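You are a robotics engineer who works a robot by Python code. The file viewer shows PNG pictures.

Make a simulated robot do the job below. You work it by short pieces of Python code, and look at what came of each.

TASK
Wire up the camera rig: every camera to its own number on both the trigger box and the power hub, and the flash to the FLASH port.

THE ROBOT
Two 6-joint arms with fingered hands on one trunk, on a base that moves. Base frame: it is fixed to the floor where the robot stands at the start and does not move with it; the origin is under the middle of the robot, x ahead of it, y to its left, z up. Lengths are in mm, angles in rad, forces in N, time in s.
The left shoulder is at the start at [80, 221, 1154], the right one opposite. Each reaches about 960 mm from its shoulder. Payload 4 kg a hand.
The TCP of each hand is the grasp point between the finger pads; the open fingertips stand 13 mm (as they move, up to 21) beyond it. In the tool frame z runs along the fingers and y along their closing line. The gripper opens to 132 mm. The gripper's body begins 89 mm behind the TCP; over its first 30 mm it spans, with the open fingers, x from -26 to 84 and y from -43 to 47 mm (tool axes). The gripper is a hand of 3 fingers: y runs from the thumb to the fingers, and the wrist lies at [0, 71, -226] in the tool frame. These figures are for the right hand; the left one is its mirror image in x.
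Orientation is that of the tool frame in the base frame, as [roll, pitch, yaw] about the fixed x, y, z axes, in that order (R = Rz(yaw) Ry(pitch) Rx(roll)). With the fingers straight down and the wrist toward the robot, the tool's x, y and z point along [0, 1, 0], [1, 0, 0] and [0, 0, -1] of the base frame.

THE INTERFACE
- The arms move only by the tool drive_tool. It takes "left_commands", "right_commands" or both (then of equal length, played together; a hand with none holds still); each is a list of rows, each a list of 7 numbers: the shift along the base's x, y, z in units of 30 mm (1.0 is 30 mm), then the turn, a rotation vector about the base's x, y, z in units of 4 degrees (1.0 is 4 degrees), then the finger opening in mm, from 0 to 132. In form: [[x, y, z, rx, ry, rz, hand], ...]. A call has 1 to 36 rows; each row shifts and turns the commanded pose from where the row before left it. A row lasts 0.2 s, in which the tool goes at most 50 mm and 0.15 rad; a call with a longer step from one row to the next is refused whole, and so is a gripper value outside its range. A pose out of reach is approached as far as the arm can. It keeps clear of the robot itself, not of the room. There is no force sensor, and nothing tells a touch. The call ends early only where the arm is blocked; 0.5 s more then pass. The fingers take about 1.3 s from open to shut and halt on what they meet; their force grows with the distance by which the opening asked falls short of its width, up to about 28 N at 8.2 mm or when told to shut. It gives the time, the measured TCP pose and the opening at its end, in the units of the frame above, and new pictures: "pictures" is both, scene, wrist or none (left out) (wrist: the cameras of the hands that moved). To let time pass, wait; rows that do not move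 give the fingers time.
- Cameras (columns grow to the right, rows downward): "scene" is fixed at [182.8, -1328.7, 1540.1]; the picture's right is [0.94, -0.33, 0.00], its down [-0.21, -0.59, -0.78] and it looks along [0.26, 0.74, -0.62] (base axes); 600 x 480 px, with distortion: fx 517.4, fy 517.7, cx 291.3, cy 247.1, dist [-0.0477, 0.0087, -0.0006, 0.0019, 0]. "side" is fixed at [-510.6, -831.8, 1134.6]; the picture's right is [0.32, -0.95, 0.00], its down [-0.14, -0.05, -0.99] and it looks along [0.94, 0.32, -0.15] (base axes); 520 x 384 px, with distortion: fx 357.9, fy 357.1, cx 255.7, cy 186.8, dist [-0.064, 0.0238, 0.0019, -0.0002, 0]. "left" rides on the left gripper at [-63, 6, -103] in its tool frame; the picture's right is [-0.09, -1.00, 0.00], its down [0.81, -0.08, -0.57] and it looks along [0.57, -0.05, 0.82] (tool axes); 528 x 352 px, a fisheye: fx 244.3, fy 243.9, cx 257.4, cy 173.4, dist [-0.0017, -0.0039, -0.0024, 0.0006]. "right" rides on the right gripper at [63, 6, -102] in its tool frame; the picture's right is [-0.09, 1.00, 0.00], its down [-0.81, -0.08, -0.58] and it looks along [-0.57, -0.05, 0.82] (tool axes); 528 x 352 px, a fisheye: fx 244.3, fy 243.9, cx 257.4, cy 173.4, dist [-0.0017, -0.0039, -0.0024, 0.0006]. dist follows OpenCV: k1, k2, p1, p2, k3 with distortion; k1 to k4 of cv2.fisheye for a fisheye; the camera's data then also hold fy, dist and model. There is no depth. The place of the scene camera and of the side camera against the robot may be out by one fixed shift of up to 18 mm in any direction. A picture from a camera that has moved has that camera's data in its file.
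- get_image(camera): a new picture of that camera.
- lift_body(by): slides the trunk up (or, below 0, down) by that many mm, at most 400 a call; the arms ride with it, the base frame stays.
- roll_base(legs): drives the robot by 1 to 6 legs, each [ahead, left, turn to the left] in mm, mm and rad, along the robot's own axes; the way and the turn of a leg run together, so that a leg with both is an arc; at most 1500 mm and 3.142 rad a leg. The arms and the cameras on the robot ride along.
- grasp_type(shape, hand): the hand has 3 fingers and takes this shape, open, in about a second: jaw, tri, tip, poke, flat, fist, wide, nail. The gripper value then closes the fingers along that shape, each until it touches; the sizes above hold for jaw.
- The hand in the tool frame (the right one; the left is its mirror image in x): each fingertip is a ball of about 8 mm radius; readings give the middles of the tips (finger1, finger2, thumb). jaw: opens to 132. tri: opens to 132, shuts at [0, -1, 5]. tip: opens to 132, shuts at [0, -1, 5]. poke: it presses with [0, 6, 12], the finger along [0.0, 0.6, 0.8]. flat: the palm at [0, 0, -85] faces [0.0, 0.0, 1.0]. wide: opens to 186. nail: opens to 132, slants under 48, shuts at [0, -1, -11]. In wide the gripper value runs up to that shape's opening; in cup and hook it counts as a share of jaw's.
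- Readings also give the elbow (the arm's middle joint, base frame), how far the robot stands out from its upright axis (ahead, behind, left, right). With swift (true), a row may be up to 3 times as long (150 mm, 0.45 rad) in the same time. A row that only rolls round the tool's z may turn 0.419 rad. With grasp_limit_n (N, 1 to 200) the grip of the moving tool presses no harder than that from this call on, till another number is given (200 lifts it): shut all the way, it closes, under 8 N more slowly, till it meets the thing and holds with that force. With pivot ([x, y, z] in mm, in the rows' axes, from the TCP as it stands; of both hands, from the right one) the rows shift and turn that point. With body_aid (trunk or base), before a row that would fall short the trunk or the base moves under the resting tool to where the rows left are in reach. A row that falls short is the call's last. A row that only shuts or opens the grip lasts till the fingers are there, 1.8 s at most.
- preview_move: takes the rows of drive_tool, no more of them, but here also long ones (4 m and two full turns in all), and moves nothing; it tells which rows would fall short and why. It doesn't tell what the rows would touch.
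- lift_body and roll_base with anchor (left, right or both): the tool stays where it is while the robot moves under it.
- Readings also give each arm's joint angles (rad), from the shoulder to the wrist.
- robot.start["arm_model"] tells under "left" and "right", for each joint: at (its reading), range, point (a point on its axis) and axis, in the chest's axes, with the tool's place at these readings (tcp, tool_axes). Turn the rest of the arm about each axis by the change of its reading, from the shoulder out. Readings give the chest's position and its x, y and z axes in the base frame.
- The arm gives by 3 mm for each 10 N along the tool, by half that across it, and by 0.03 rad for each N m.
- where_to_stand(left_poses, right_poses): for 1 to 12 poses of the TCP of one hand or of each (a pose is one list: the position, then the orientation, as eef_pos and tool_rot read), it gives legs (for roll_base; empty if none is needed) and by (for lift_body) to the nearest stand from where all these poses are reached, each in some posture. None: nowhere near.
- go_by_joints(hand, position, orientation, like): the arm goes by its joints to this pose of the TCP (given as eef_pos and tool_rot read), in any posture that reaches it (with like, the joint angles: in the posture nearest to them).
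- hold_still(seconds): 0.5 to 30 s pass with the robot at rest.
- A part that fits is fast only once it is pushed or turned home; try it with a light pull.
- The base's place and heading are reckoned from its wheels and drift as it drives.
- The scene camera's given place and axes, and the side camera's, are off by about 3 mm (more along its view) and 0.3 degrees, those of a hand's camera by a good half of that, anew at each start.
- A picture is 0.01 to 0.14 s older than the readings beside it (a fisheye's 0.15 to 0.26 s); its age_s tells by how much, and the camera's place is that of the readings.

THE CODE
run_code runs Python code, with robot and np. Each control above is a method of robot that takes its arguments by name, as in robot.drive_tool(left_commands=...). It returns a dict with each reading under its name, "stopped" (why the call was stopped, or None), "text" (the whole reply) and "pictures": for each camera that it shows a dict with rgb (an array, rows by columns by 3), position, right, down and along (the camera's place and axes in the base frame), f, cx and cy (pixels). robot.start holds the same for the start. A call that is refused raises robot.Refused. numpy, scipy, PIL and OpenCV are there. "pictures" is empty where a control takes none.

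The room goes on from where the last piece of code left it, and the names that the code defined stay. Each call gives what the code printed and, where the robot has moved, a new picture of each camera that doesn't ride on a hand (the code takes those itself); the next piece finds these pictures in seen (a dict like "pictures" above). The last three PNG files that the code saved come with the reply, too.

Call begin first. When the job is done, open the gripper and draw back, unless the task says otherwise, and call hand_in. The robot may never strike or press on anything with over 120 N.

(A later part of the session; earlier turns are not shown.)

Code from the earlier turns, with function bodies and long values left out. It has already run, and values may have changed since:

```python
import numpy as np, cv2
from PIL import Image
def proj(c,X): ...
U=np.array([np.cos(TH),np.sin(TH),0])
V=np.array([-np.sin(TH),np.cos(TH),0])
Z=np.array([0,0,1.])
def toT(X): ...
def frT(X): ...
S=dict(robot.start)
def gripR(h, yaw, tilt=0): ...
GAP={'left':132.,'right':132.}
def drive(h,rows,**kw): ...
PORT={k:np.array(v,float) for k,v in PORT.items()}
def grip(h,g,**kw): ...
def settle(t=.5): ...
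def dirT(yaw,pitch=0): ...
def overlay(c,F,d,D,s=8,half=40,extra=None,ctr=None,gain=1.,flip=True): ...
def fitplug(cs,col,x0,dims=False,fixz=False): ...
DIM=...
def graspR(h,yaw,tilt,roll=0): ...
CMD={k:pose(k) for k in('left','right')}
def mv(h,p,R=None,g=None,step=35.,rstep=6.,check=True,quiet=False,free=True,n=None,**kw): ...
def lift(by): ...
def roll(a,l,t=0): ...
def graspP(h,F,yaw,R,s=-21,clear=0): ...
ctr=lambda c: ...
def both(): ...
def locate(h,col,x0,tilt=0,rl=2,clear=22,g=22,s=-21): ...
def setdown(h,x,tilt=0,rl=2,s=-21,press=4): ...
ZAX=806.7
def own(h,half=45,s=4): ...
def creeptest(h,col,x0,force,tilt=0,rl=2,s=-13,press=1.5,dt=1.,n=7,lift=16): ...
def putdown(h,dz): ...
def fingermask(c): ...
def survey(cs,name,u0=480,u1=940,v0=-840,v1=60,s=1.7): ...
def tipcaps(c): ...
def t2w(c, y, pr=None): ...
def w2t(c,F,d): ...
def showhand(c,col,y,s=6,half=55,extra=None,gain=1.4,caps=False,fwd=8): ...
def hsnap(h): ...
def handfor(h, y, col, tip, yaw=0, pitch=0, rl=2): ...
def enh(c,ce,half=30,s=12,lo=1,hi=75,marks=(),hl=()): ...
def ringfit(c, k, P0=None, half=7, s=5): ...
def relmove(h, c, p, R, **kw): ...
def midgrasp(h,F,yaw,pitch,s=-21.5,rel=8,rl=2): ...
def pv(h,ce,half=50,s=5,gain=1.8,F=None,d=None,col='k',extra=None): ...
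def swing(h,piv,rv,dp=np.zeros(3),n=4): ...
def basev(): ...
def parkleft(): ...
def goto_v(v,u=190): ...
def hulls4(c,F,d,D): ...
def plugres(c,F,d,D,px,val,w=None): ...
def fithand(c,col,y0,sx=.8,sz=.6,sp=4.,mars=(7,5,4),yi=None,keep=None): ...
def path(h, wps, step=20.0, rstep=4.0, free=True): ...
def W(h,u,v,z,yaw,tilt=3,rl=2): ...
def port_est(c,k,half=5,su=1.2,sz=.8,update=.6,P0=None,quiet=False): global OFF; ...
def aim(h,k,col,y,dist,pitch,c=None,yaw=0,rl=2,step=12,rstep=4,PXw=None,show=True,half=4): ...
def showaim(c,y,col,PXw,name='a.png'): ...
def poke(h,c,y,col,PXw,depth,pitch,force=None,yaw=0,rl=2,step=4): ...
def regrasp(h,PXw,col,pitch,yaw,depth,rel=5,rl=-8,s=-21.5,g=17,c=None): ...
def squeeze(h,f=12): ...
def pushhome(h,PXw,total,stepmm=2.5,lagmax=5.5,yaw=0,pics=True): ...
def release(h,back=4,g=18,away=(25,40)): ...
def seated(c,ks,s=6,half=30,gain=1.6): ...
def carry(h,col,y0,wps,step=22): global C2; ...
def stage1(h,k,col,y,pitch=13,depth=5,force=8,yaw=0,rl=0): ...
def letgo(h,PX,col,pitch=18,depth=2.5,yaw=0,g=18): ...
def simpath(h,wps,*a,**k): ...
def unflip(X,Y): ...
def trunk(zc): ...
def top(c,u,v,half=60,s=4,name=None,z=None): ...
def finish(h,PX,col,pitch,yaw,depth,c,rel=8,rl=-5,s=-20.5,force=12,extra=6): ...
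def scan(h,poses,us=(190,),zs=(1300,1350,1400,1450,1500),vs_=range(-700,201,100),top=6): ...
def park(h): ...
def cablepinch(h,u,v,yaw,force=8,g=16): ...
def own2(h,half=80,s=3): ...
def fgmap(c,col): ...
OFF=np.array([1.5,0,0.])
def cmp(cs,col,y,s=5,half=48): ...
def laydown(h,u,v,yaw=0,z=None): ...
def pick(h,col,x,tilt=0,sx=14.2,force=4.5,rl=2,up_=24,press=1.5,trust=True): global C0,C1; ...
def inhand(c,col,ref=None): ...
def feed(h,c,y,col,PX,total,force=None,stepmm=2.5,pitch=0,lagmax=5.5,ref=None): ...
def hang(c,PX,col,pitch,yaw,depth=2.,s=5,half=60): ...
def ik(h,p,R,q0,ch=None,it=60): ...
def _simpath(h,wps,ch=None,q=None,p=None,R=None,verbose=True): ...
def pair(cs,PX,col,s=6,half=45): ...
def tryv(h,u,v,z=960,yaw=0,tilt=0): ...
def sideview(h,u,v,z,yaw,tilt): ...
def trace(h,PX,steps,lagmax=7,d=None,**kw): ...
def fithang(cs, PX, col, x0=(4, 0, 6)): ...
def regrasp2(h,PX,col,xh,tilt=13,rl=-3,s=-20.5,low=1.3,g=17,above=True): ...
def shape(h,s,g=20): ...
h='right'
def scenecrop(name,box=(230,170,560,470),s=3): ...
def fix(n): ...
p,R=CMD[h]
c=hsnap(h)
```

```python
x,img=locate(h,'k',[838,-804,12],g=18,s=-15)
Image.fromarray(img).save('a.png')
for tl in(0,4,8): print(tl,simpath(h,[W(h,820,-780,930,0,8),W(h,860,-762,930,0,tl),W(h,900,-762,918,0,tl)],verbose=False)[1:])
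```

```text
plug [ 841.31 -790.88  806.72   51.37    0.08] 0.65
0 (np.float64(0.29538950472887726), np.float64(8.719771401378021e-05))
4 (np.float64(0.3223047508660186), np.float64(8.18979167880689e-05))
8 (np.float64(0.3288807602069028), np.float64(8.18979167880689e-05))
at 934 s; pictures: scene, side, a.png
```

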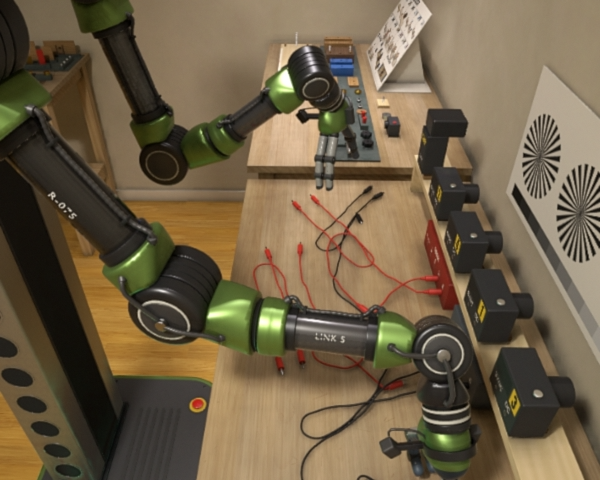

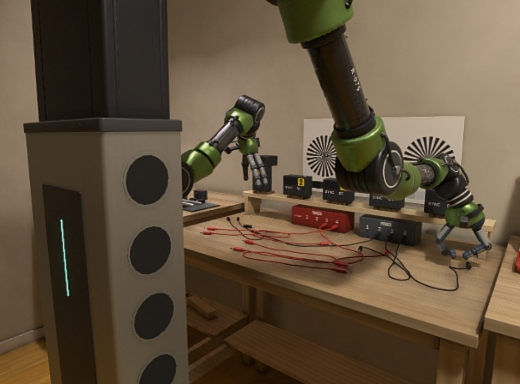

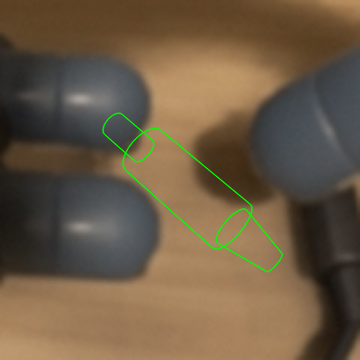

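```python
mv(h,frT([800,-825,850]),gripR(h,0,0),quiet=True,g=40);settle(1.5);c=hsnap(h)
top(c,800,-820,half=70,s=4,name='a.png');
```

```text
at 939 s; pictures: scene, side, a.png
```

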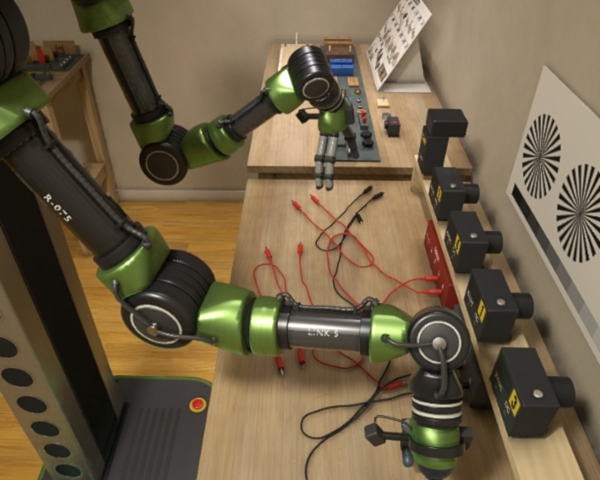

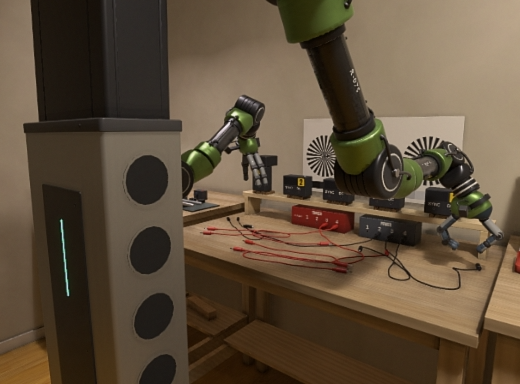

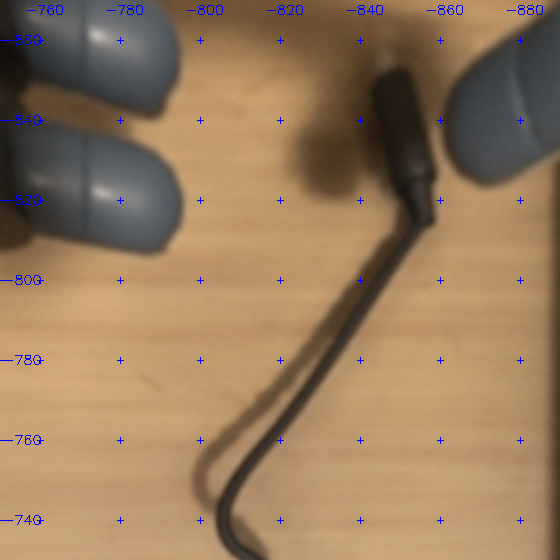

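```python
mv(h,frT([765,-815,850]),gripR(h,-25,0),quiet=True,g=30);settle(.5);c=hsnap(h)
top(c,780,-820,half=80,s=4,name='a.png');
```

```text
at 943 s; pictures: scene, side, a.png
```

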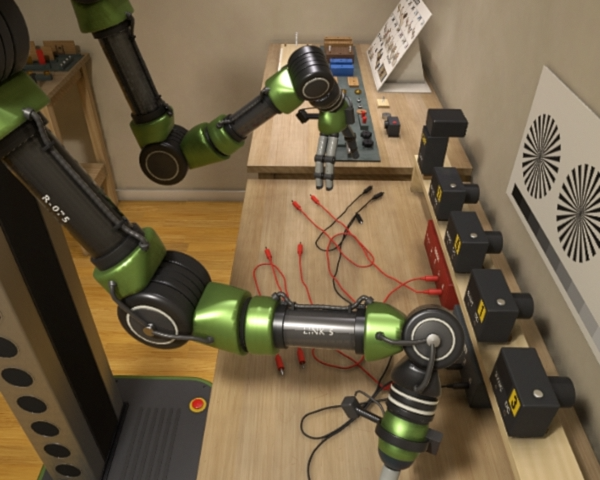

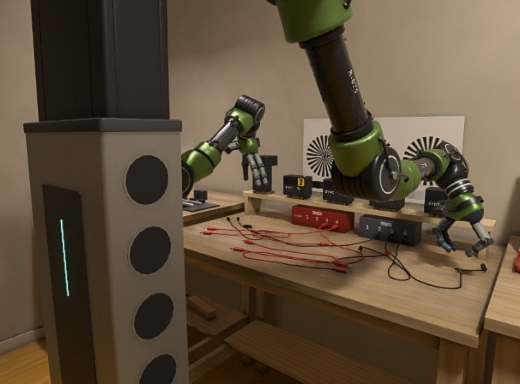

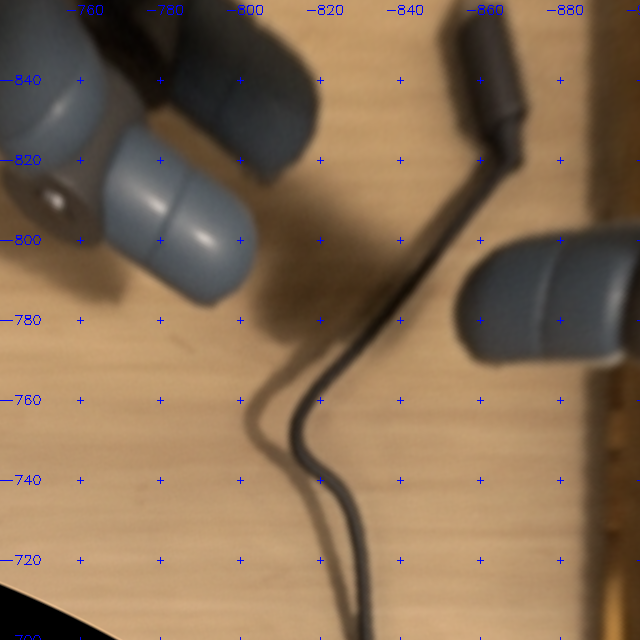

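```python
R=graspR(h,-32,0,1);F=frT([774,-828,ZAX])
path(h,[(graspP(h,F,-32,R,s=0,clear=15),R),(graspP(h,F,-32,R,s=0,clear=0),R)],step=14,free=False)
grip(h,0,grasp_limit_n=9);p,R=CMD[h]
path(h,[(p+Z*4+V*30,R),(p+Z*4+V*70+U*5,gripR(h,5,0)),(p+Z*3+V*70-U*25,gripR(h,15,0))],step=10,rstep=4);settle(1.)
c=hsnap(h);top(c,800,-780,half=80,s=4,name='a.png');
```

```text
path end [ 775.   -828.07  798.9 ] gap 30.0 t 947.1
path end [ 749.21 -756.04  802.2 ] gap 0.0 t 953.2
at 954 s; pictures: scene, side, a.png
```

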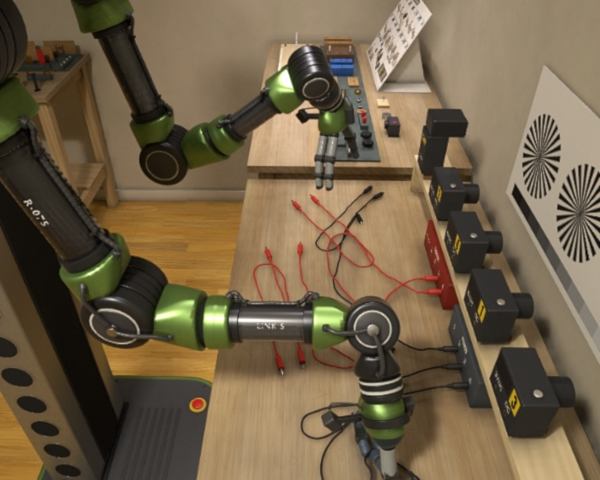

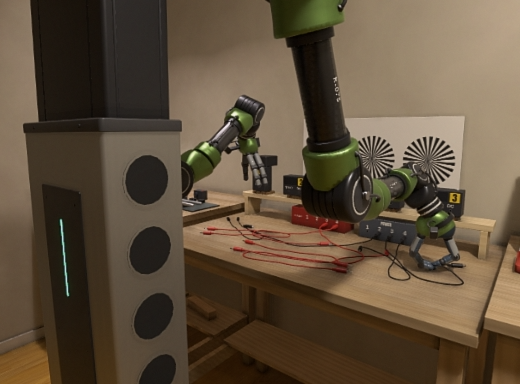

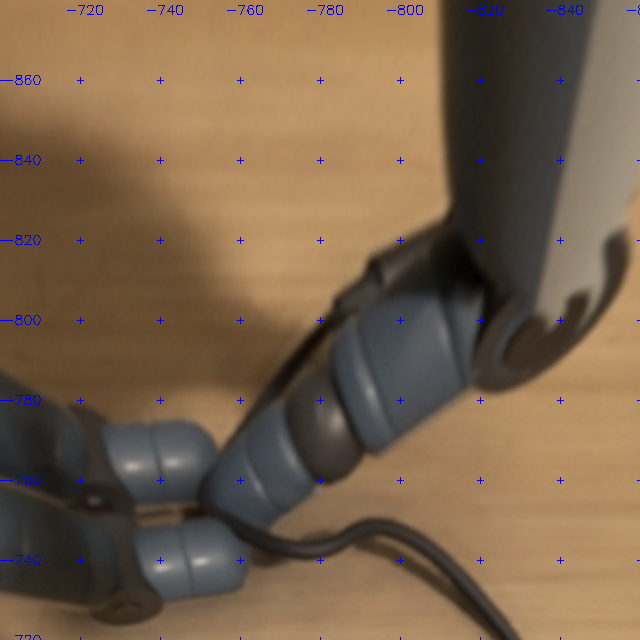

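```python
p,R=CMD[h]
path(h,[(p+Z*7,R),(p+Z*7-U*50-V*4,R)],step=8,rstep=4);settle(1.)
grip(h,26,grasp_limit_n=200);p,R=CMD[h];mv(h,p+Z*35,R,step=12,quiet=True)
mv(h,frT([760,-790,850]),gripR(h,-15,0),quiet=True,g=36);settle(.5);c=hsnap(h);a_=top(c,760,-780,half=70,s=4)
settle(2.);c=hsnap(h);b_=top(c,760,-780,half=70,s=4)
Image.fromarray(np.hstack([a_,b_])).save('a.png')
```

```text
path end [ 699.56 -760.38  809.4 ] gap 0.0 t 956.2
at 966 s; pictures: scene, side, a.png
```

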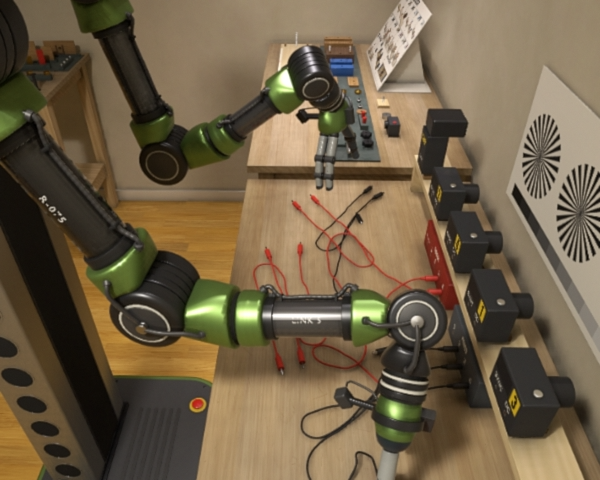

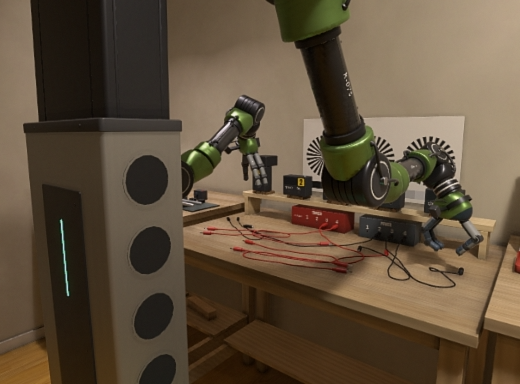

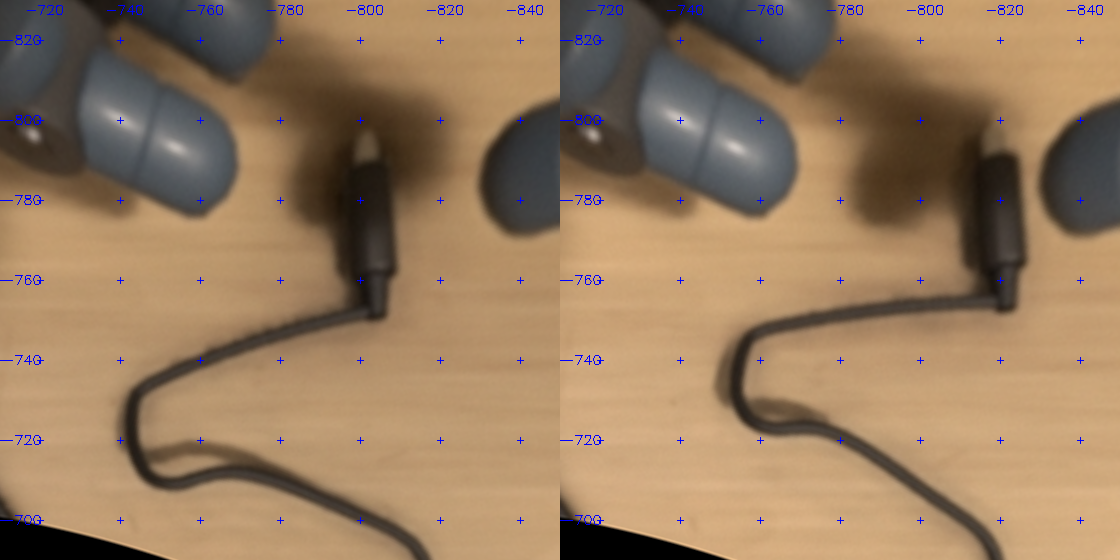

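```python
def darkv(c,u,v0,v1):
    vs=np.arange(v0,v1,1.);acc=0
    for du in(-6,0,6):
        uv=proj(c,frT(np.stack([np.full_like(vs,u+du),vs,np.full_like(vs,ZAX)],1)))
        acc=acc+fgmap(c,'k')[np.round(uv[:,1]).astype(int),np.round(uv[:,0]).astype(int)]
    acc=np.convolve(acc,np.ones(9)/9,'valid');return vs[4+np.argmin(acc)]
R=graspR(h,4,0,2)
mv(h,frT([778,-818,822]),R,g=44,quiet=True,step=40);c=hsnap(h)
vv=darkv(c,772,-845,-800);print('plug v',vv)
a_=top(c,780,-820,half=70,s=4)
p=graspP(h,frT([791,-824,ZAX]),4,R,s=-14.5,clear=1)
path(h,[(p,R),(p+V*28,R)],step=14,free=False);settle(.5)
c=hsnap(h);b_=top(c,780,-800,half=70,s=4)
Image.fromarray(np.hstack([a_,b_])).save('a.png')
```

```text
plug v -830.0
path end [ 775.93 -796.42  799.5 ] gap 43.7 t 971.3
at 972 s; pictures: scene, side, a.png
```

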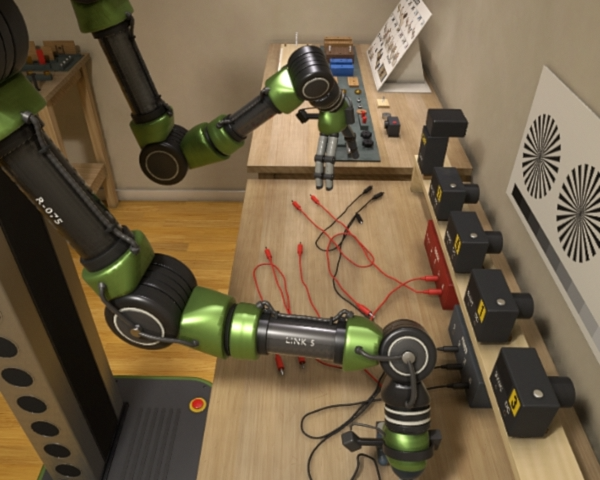

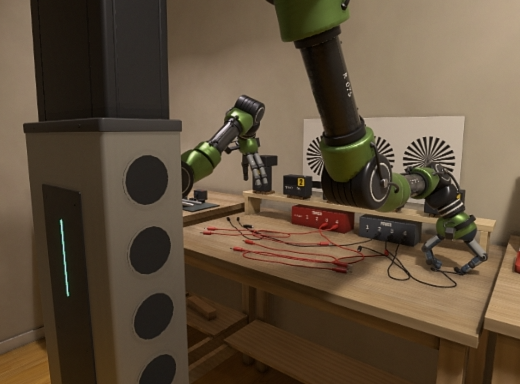

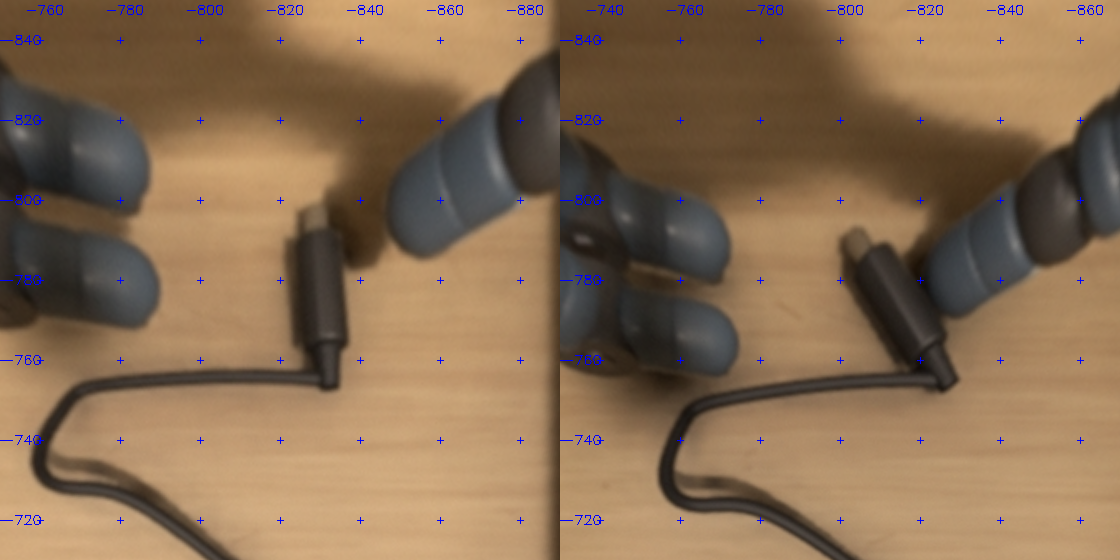

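```python
p,R=CMD[h]
rows=[list(map(float,np.r_[-V*2.6/30,0,0,0,44-5.2*(i+1)])) for i in range(5)]+[[0,0,0,0,0,0,18.]]*2
drive(h,rows);GAP[h]=18.;CMD[h]=(p-V*13,R)
mv(h,p-V*16,R,g=14,free=False,quiet=True);settle()
C0=hsnap(h);x0,(F,d,D),e=fitplug([C0],'k',[789,-812,C0['tcp'][2]+7.7,12,0],fixz=True);y0=w2t(C0,F,d);print(x0,y0,e,S['right_fingertips'])
Image.fromarray(np.hstack([overlay(C0,F,d,D,s=4,half=60,gain=1.4),top(C0,775,-812,half=60,s=4)])).save('a.png')
```

```text
[ 782.68 -810.02  806.63   15.26   -0.12] [-7.04  2.6  -7.63 11.3   0.35] 0.6348549336411494 [[12.1, 14.9, -11.5], [-12.3, 14.8, -10.5], [0.0, -16.3, -12.1]]
at 975 s; pictures: scene, side, a.png
```

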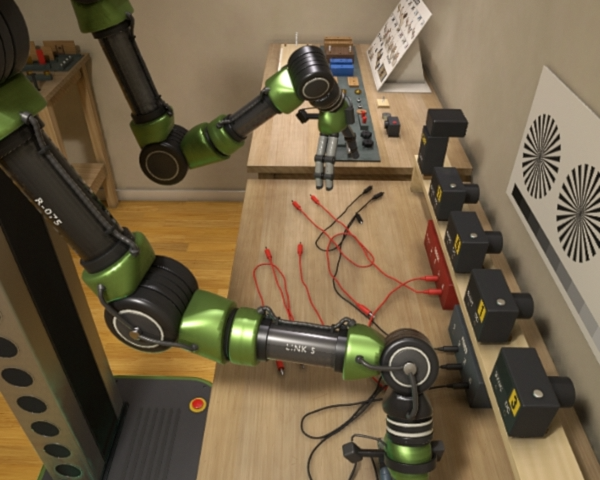

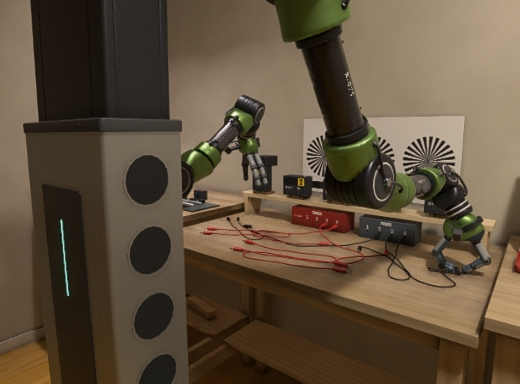

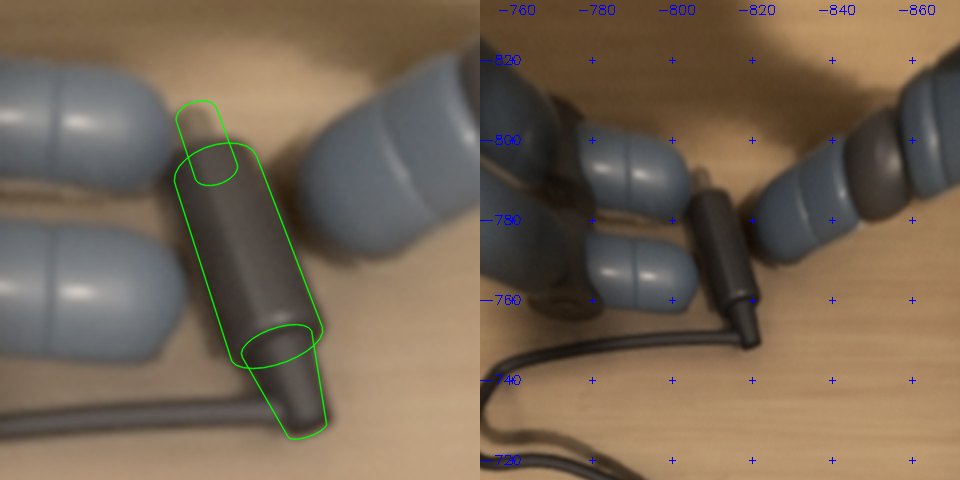

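```python
p,R=CMD[h];dd=-dirT(10)*6.8
path(h,[(p+Z*1.5+dd*.5,R),(p+Z*1.5+dd,R),(p+dd-Z*2.5,R)],step=4,free=False);settle()
C0=hsnap(h);x0,(F,d,D),e=fitplug([C0],'k',[782.7,-810,C0['tcp'][2]+7.7,14,0],fixz=True);y0=w2t(C0,F,d);print(x0,y0,e)
t0=overlay(C0,F,d,D,s=4,half=56,gain=1.4)
if 12.5<abs(y0[0])<15.5:
    grip(h,0,grasp_limit_n=4.5)
    if S[h+'_finger_gap']>12: grip(h,0)
    p,R=CMD[h];mv(h,p+Z*24,R,step=8,quiet=True);settle()
    C1=hsnap(h);y1,e=fithand(C1,'k',[y0[0],0,y0[2],0,0],yi=[y0[0],-.3,y0[2],-1,0],sp=2.5);print('in hand',y1,'%.2f'%e,S[h+'_finger_gap'])
    t0=np.hstack([t0,showhand(C1,'k',y1,s=4,half=56,gain=1.5)])
Image.fromarray(t0).save('a.png')
```

```text
path end [ 769.83 -813.45  798.3 ] gap 14.1 t 976.0
[ 784.14 -810.82  805.27   17.63   -0.12] [-13.85   2.25  -7.67  13.59   0.52] 0.804973149456483
in hand [-14.27   0.28  -8.95   7.21  -4.82] 0.53 8.5
at 979 s; pictures: scene, side, a.png
```

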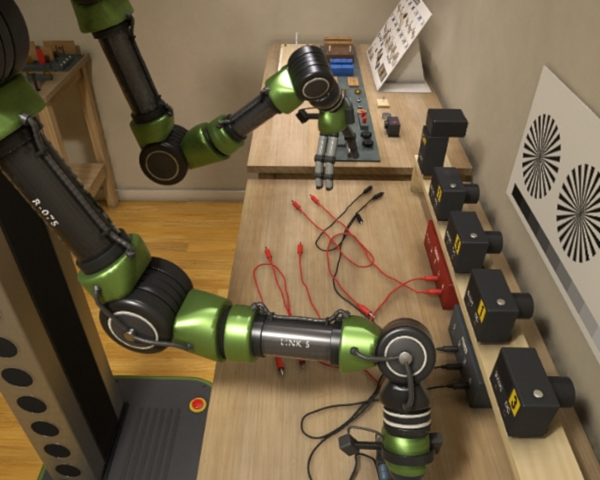

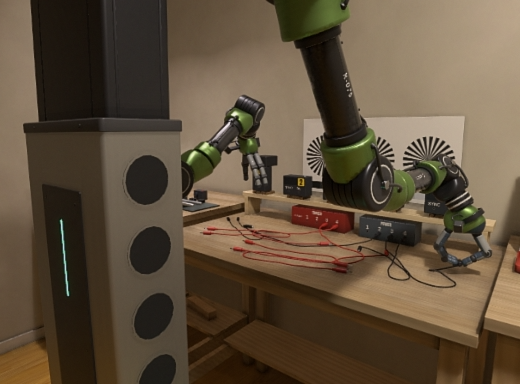

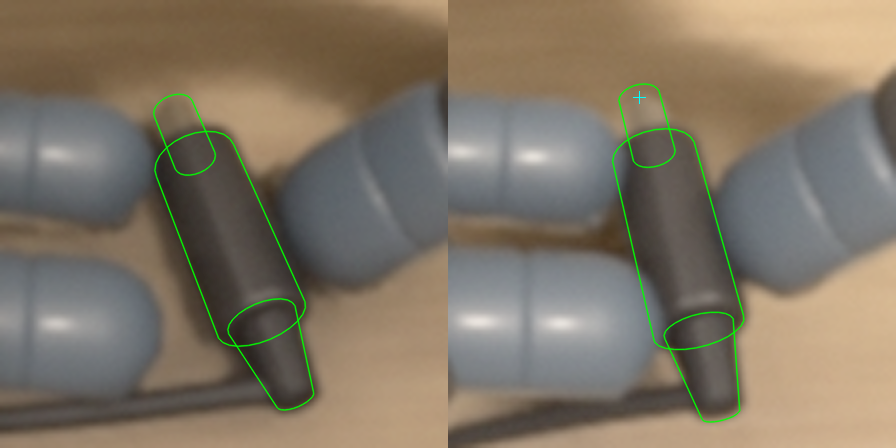

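```python
y=np.array([-13.9,.3,-7.7,6.5,0.]);REF=(C1,y)
path(h,[W(h,790,-790,860,0,3),W(h,840,-765,930,-5,5),W(h,872,-762,955,-6,6),W(h,868,-762,928,-6,5)],step=14);settle()
c=hsnap(h);y2,e=fithand(c,'k',y,sp=2.);print(y2,e,S['right_finger_gap'])
for k in('D3','S3'): P,sc=port_est(c,k,half=7)
Image.fromarray(showhand(c,'k',y,s=4,half=80,gain=1.5,extra=[frT(PORT['D3']+OFF)],fwd=20)).save('a.png')
```

```text
path end [ 867.68 -762.57  928.2 ] gap 8.5 t 982.9
[-14.33  -0.01  -8.63   5.81  -1.13] 0.4541743563200181 8.5
port D3 [ 919.63 -760.65  927.84] score 0.50 shift [-1.18  1.67 -0.66]
port S3 [ 920.95 -723.06  928.5 ] score 0.30 shift [ 0.  -5.6  0. ]
at 983 s; pictures: scene, side, a.png
```

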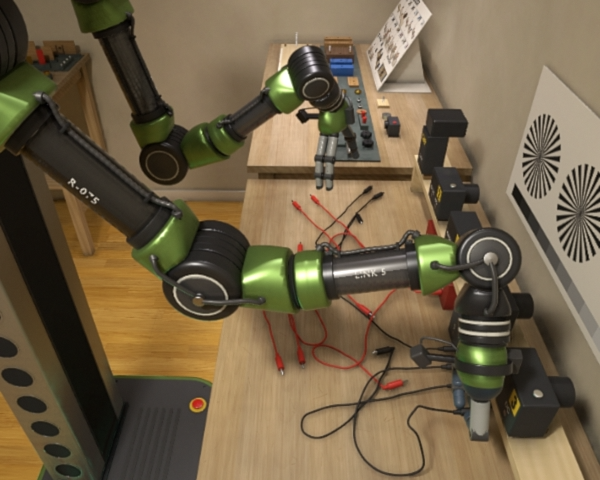

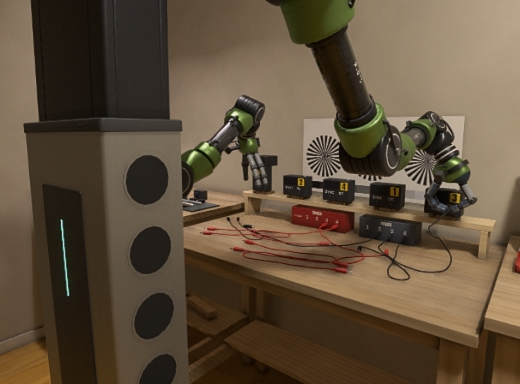

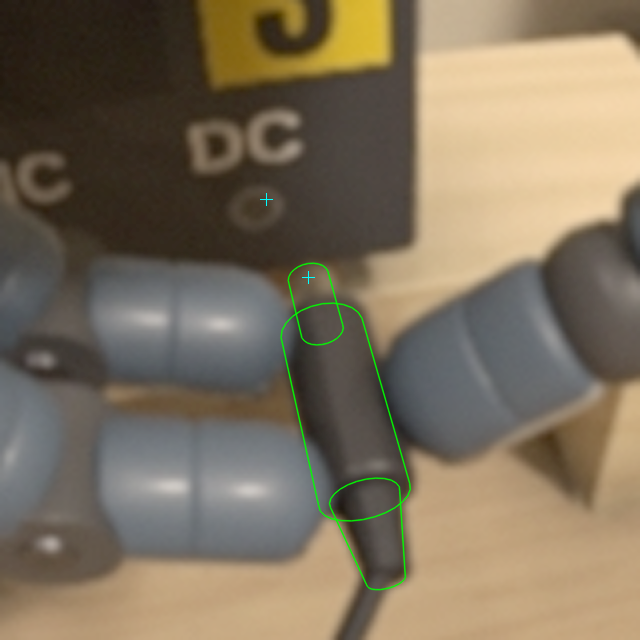

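```python
print(S['right_fingertips'])
y=np.array([-14.,.1,-7.9,6.,-.3])
P,sc=port_est(c,'D3',half=7,update=0);OFF[:2]+=(toT(P)-PORT['D3']-OFF)[:2]
c,PX=aim(h,'D3','k',y,18,5.5,c=c,rl=0,yaw=3.5)
c,PX=aim(h,'D3','k',y,9,5.5,c=c,PXw=PX,rl=0,yaw=3.5)
showaim(c,y,'k',PX)
```

```text
[[11.5, 8.4, -10.8], [-12.8, 11.1, -11.5], [-0.5, -14.0, -12.8]]
port D3 [ 919.63 -760.65  927.84] score 0.50 shift [-1.18  1.67 -0.66]
port D3 [ 919.33 -759.83  928.32] score 0.47 shift [-0.3   0.82 -0.18]
  tip to port: along 17.3, left 0.2, up 0.5 gap 8.5
port D3 [ 920.07 -760.08  928.73] score 0.35 shift [0.44 0.57 0.23]
  tip to port: along 9.0, left -0.3, up -0.8 gap 8.5
at 986 s; pictures: scene, side, a.png
```

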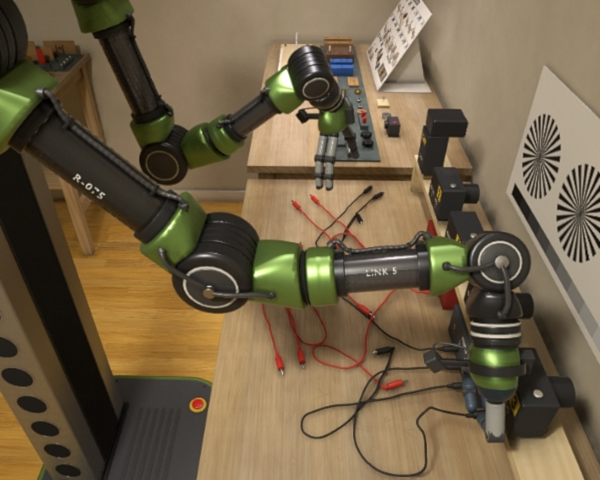

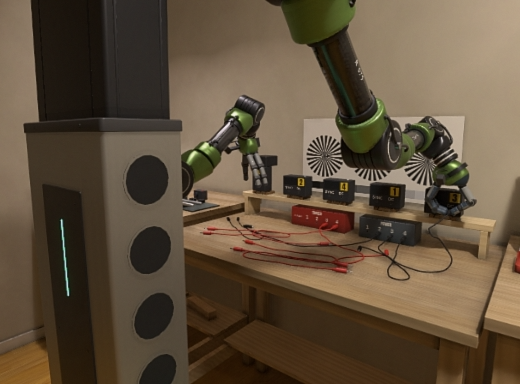

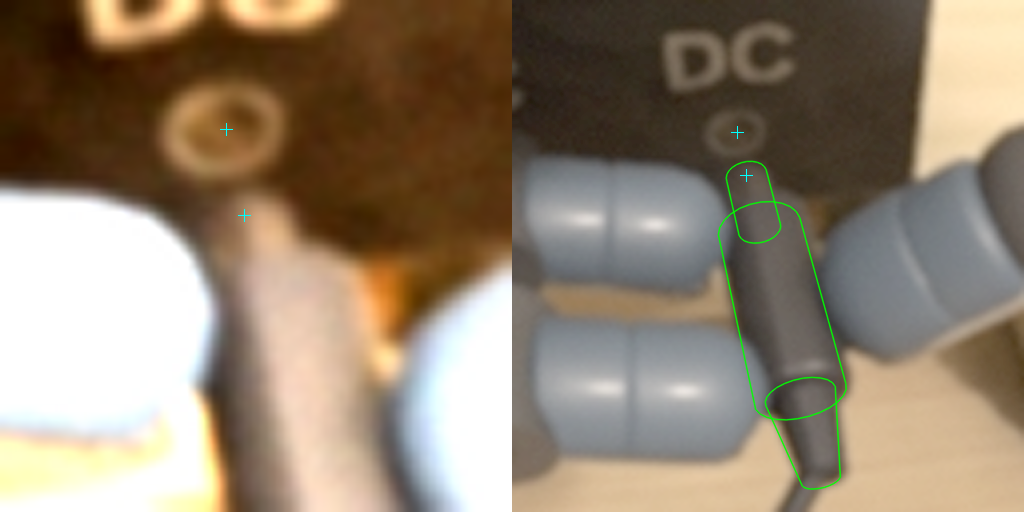

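```python
def fixedcrop(c,s=6,gain=1.5,grid=True):
    x0,y0=(215,110) if c['h']=='right' else (205,110)
    im=c['rgb'][y0:y0+120,x0:x0+90];im=cv2.resize(im,None,fx=s,fy=s,interpolation=cv2.INTER_CUBIC);im=(255*(im/255.)**(1/gain)).astype(np.uint8)
    im=np.ascontiguousarray(im[::-1,::-1])
    if grid:
        for yy in range(0,120,10): cv2.line(im,(0,yy*s),(90*s,yy*s),(0,255,0),1)
    return im
print(proj(c,c['tcp']+c['R']@y[:3]))
Image.fromarray(np.hstack([fixedcrop(C1),fixedcrop(c)])).save('a.png');print(S['right_fingertips'])
```

```text
[261.58 189.14]
[[11.5, 8.4, -10.8], [-12.8, 11.1, -11.5], [-0.5, -14.0, -12.8]]
at 986 s; pictures: a.png
```

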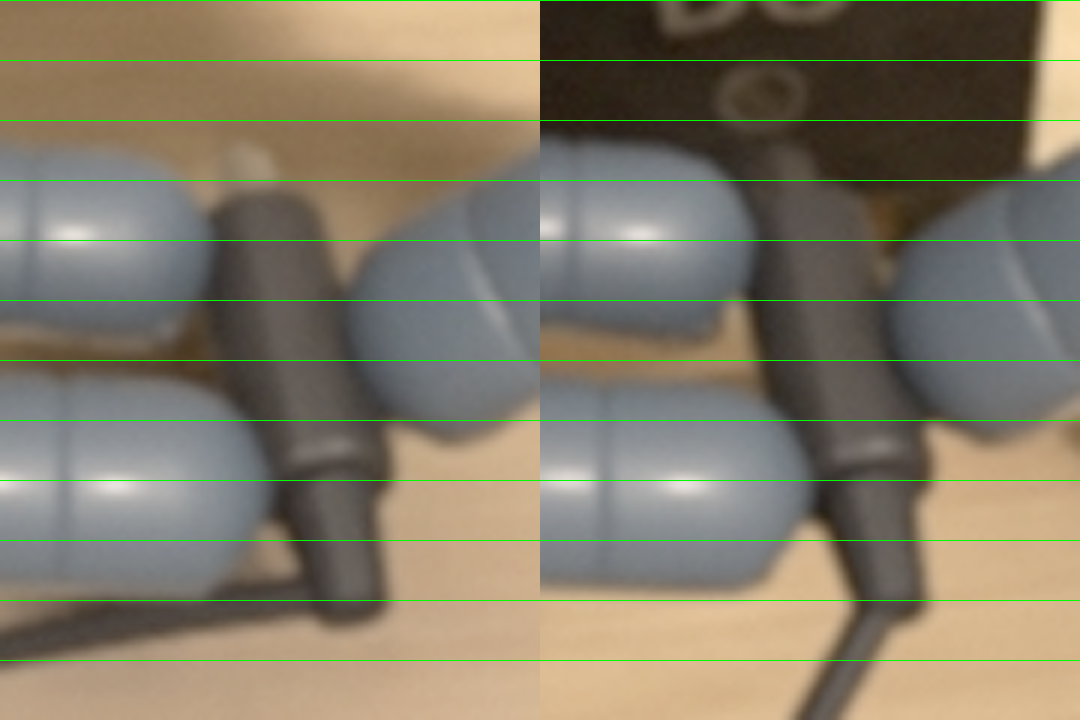

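```python
y=np.array([-14.4,0,-8.4,6,-.8])
def creep(h,c,y,col,PX,depths,pitch,yaw=0,rl=0,tiles=None):
    tiles=[] if tiles is None else tiles
    for dp in depths:
        p,R=handfor(h,y,col,PX+dirT(yaw,pitch if dp<0 else pitch/2)*dp,yaw,pitch,rl)
        relmove(h,c,p,R,step=2.5,quiet=True);settle();c=hsnap(h)
        F,d=t2w(c,y);print('  want %.1f tip-port'%dp,toT(F+d*DIM[col]['Lp']-PX),'lag',toT(CMD[h][0]-c['tcp']),'gap',S[h+'_finger_gap'])
        tiles.append(showhand(c,col,y,s=4,half=46,gain=1.8,extra=[PX]))
    return c,tiles
c,tiles=creep(h,c,y,'k',PX,[-3,-.5,2],5.5,3.5)
Image.fromarray(np.hstack(tiles)).save('a.png')
```

```text
want -3.0 tip-port [-3.19  0.05  0.39] lag [-0.73  0.04 -1.36] gap 8.5
  want -0.5 tip-port [-0.25  0.22 -0.47] lag [-0.91 -0.25 -1.07] gap 8.5
  want 2.0 tip-port [ 2.24 -1.01 -0.9 ] lag [-1.18  0.85 -0.02] gap 0.0
at 990 s; pictures: scene, side, a.png
```

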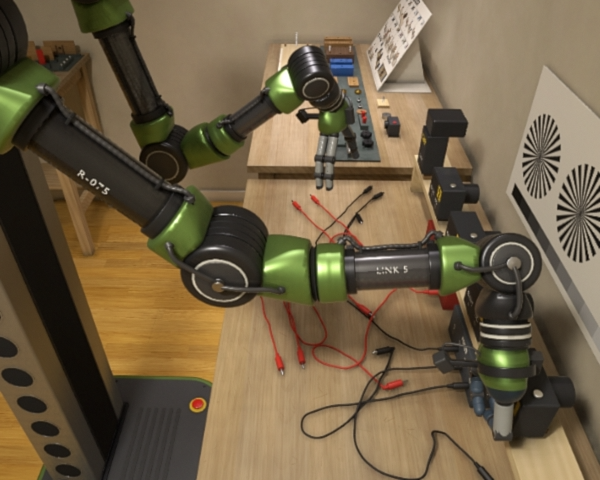

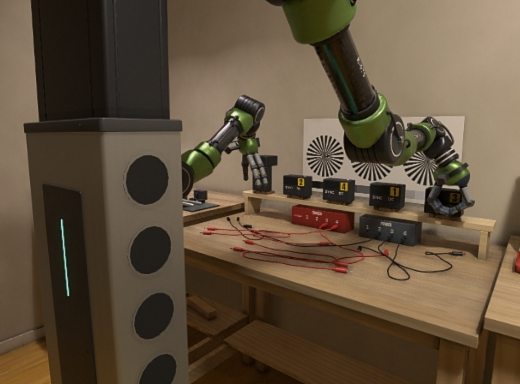

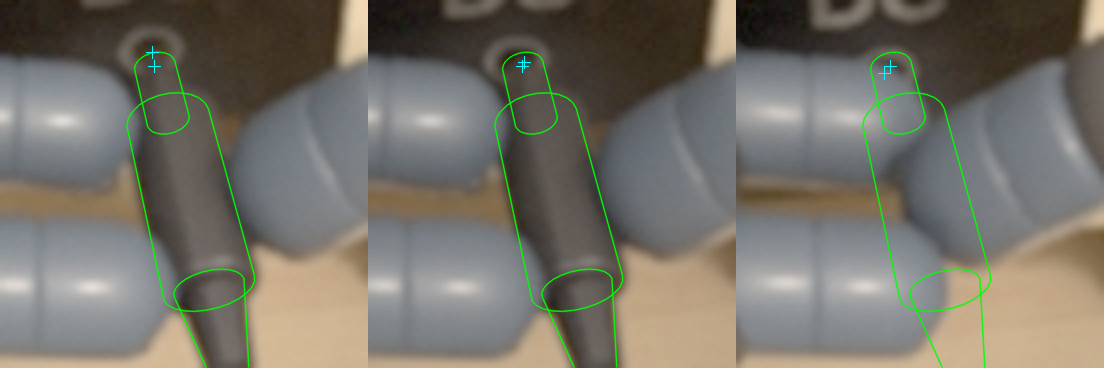

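```python
c_lost=c
mv(h,frT([850,-775,930]),gripR(h,0,5),quiet=True,g=60,grasp_limit_n=200)
mv(h,frT([830,-790,870]),gripR(h,0,0),quiet=True);settle(.5);c=hsnap(h);a_=top(c,850,-800,half=80,s=4)
settle(2.);c=hsnap(h);b_=top(c,850,-800,half=80,s=4)
Image.fromarray(np.hstack([a_,b_])).save('a.png')
```

```text
at 995 s; pictures: scene, side, a.png
```

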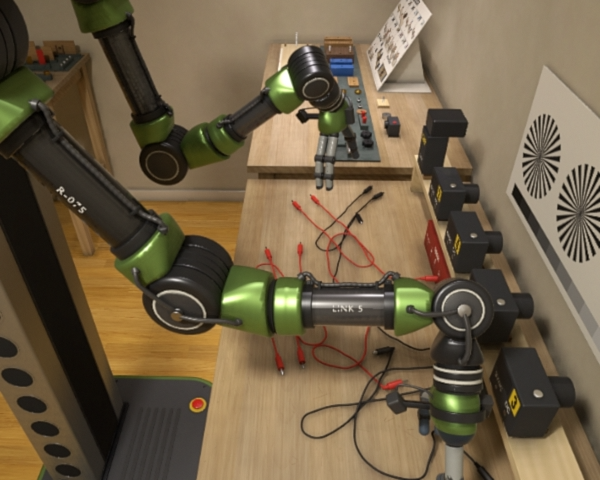

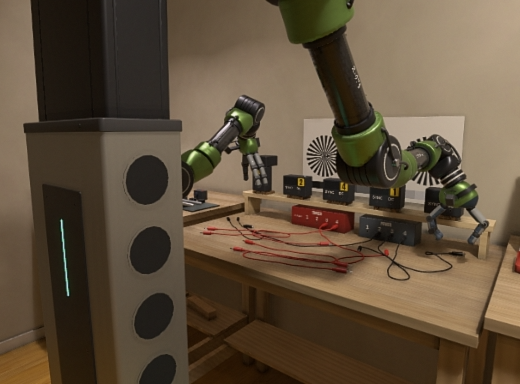

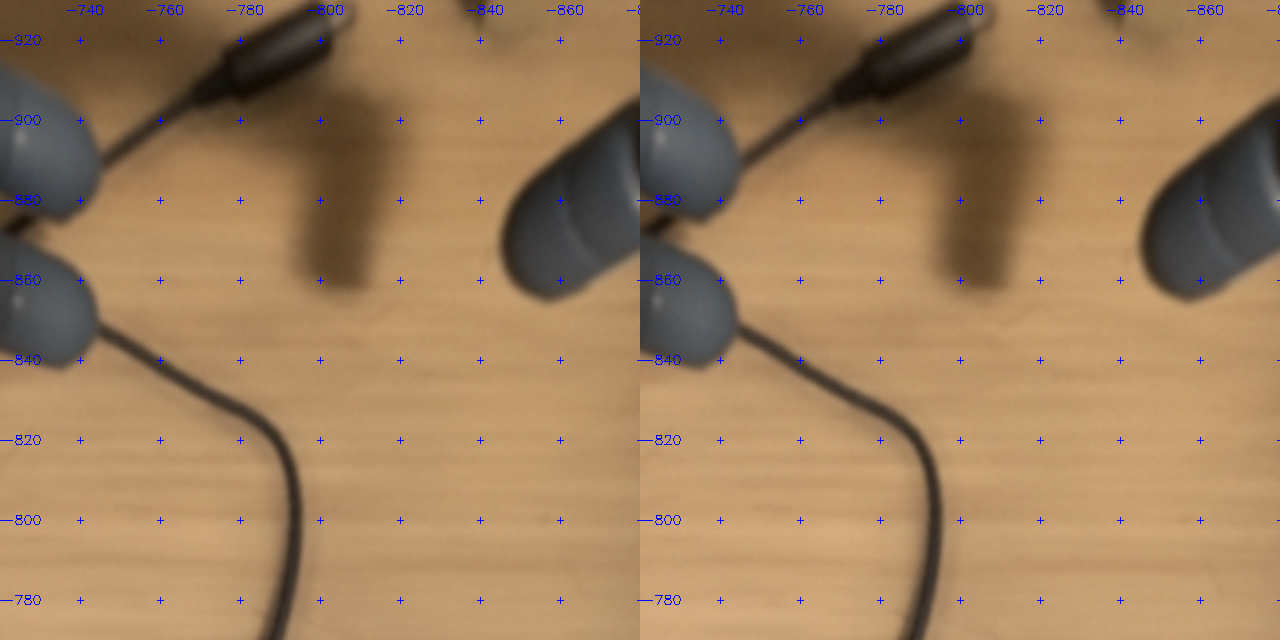

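```python
cablepinch(h,805,-794,0,force=5)
p,R=CMD[h]
path(h,[(p+Z*6,R),(p+Z*8-U*60+V*8,R),(p+Z*8-U*125+V*10,R)],step=10,rstep=3);settle(1.)
c=hsnap(h);top(c,770,-770,half=100,s=3,name='a.png');
```

```text
right at [ 804.88 -792.16  798.9 ] err [-0.12  0.96  0.71] [-0.11 -0.06  0.17] gap 16.1 t 996.9
path end [ 681.13 -783.23  805.5 ] gap 0.0 t 1002.0
at 1003 s; pictures: scene, side, a.png
```

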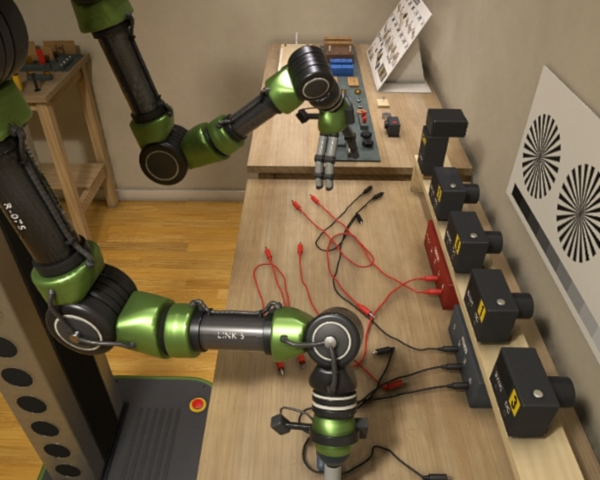

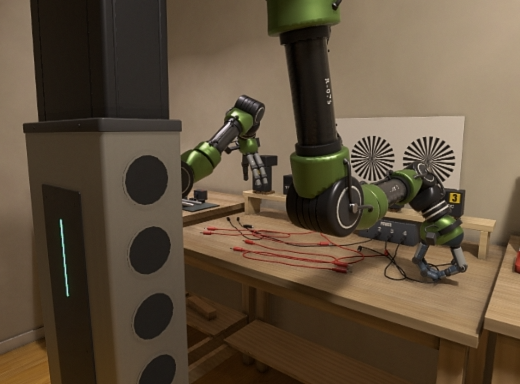

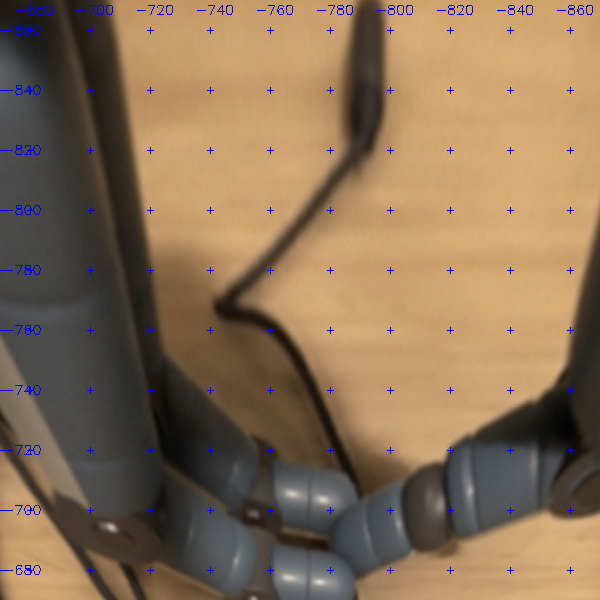

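```python
p,R=CMD[h]
path(h,[(p-U*40+V*10-Z*4,R)],step=10);settle(1.)
grip(h,24,grasp_limit_n=200);p,R=CMD[h];mv(h,p+Z*40,R,step=12,quiet=True)
mv(h,frT([795,-785,845]),gripR(h,0,0),quiet=True,g=36);settle(.5);c=hsnap(h);a_=top(c,800,-770,half=70,s=4)
settle(1.5);c=hsnap(h);b_=top(c,800,-770,half=70,s=4)
Image.fromarray(np.hstack([a_,b_])).save('a.png')
```

```text
path end [ 640.39 -772.91  802.6 ] gap 0.0 t 1004.7
at 1012 s; pictures: scene, side, a.png
```

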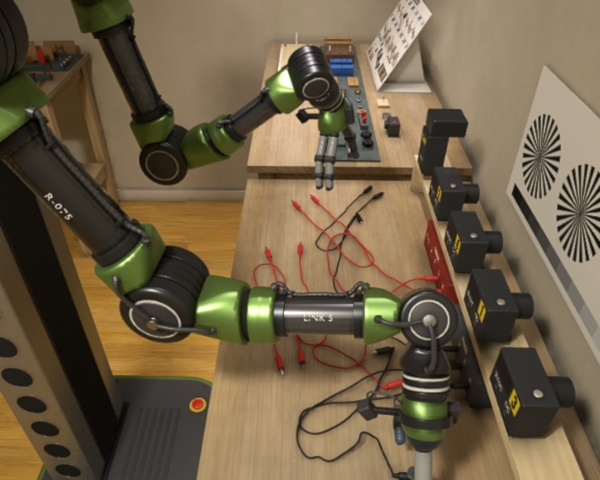

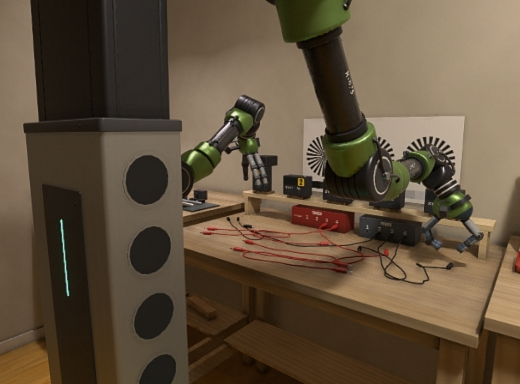

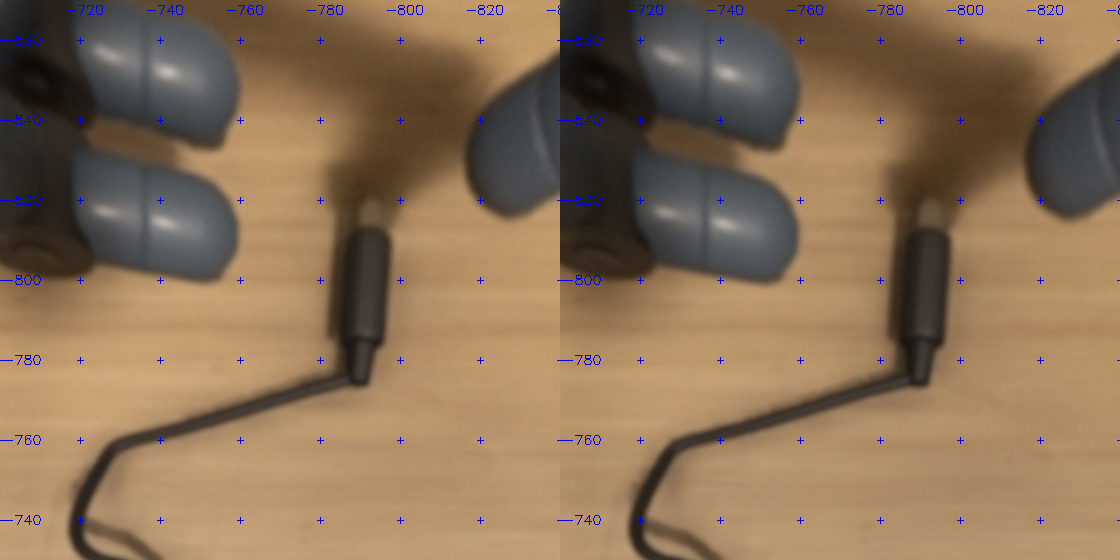

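```python
cs=[]
tryv('right',740,-720,z=900);grip(h,132);cs.append(hsnap(h));tryv('right',650,-740,z=900)
survey(cs[1:],'a.png',u0=540,u1=900,v0=-880,v1=-520,s=2.6);
```

```text
at 1016 s; pictures: scene, side, a.png
```

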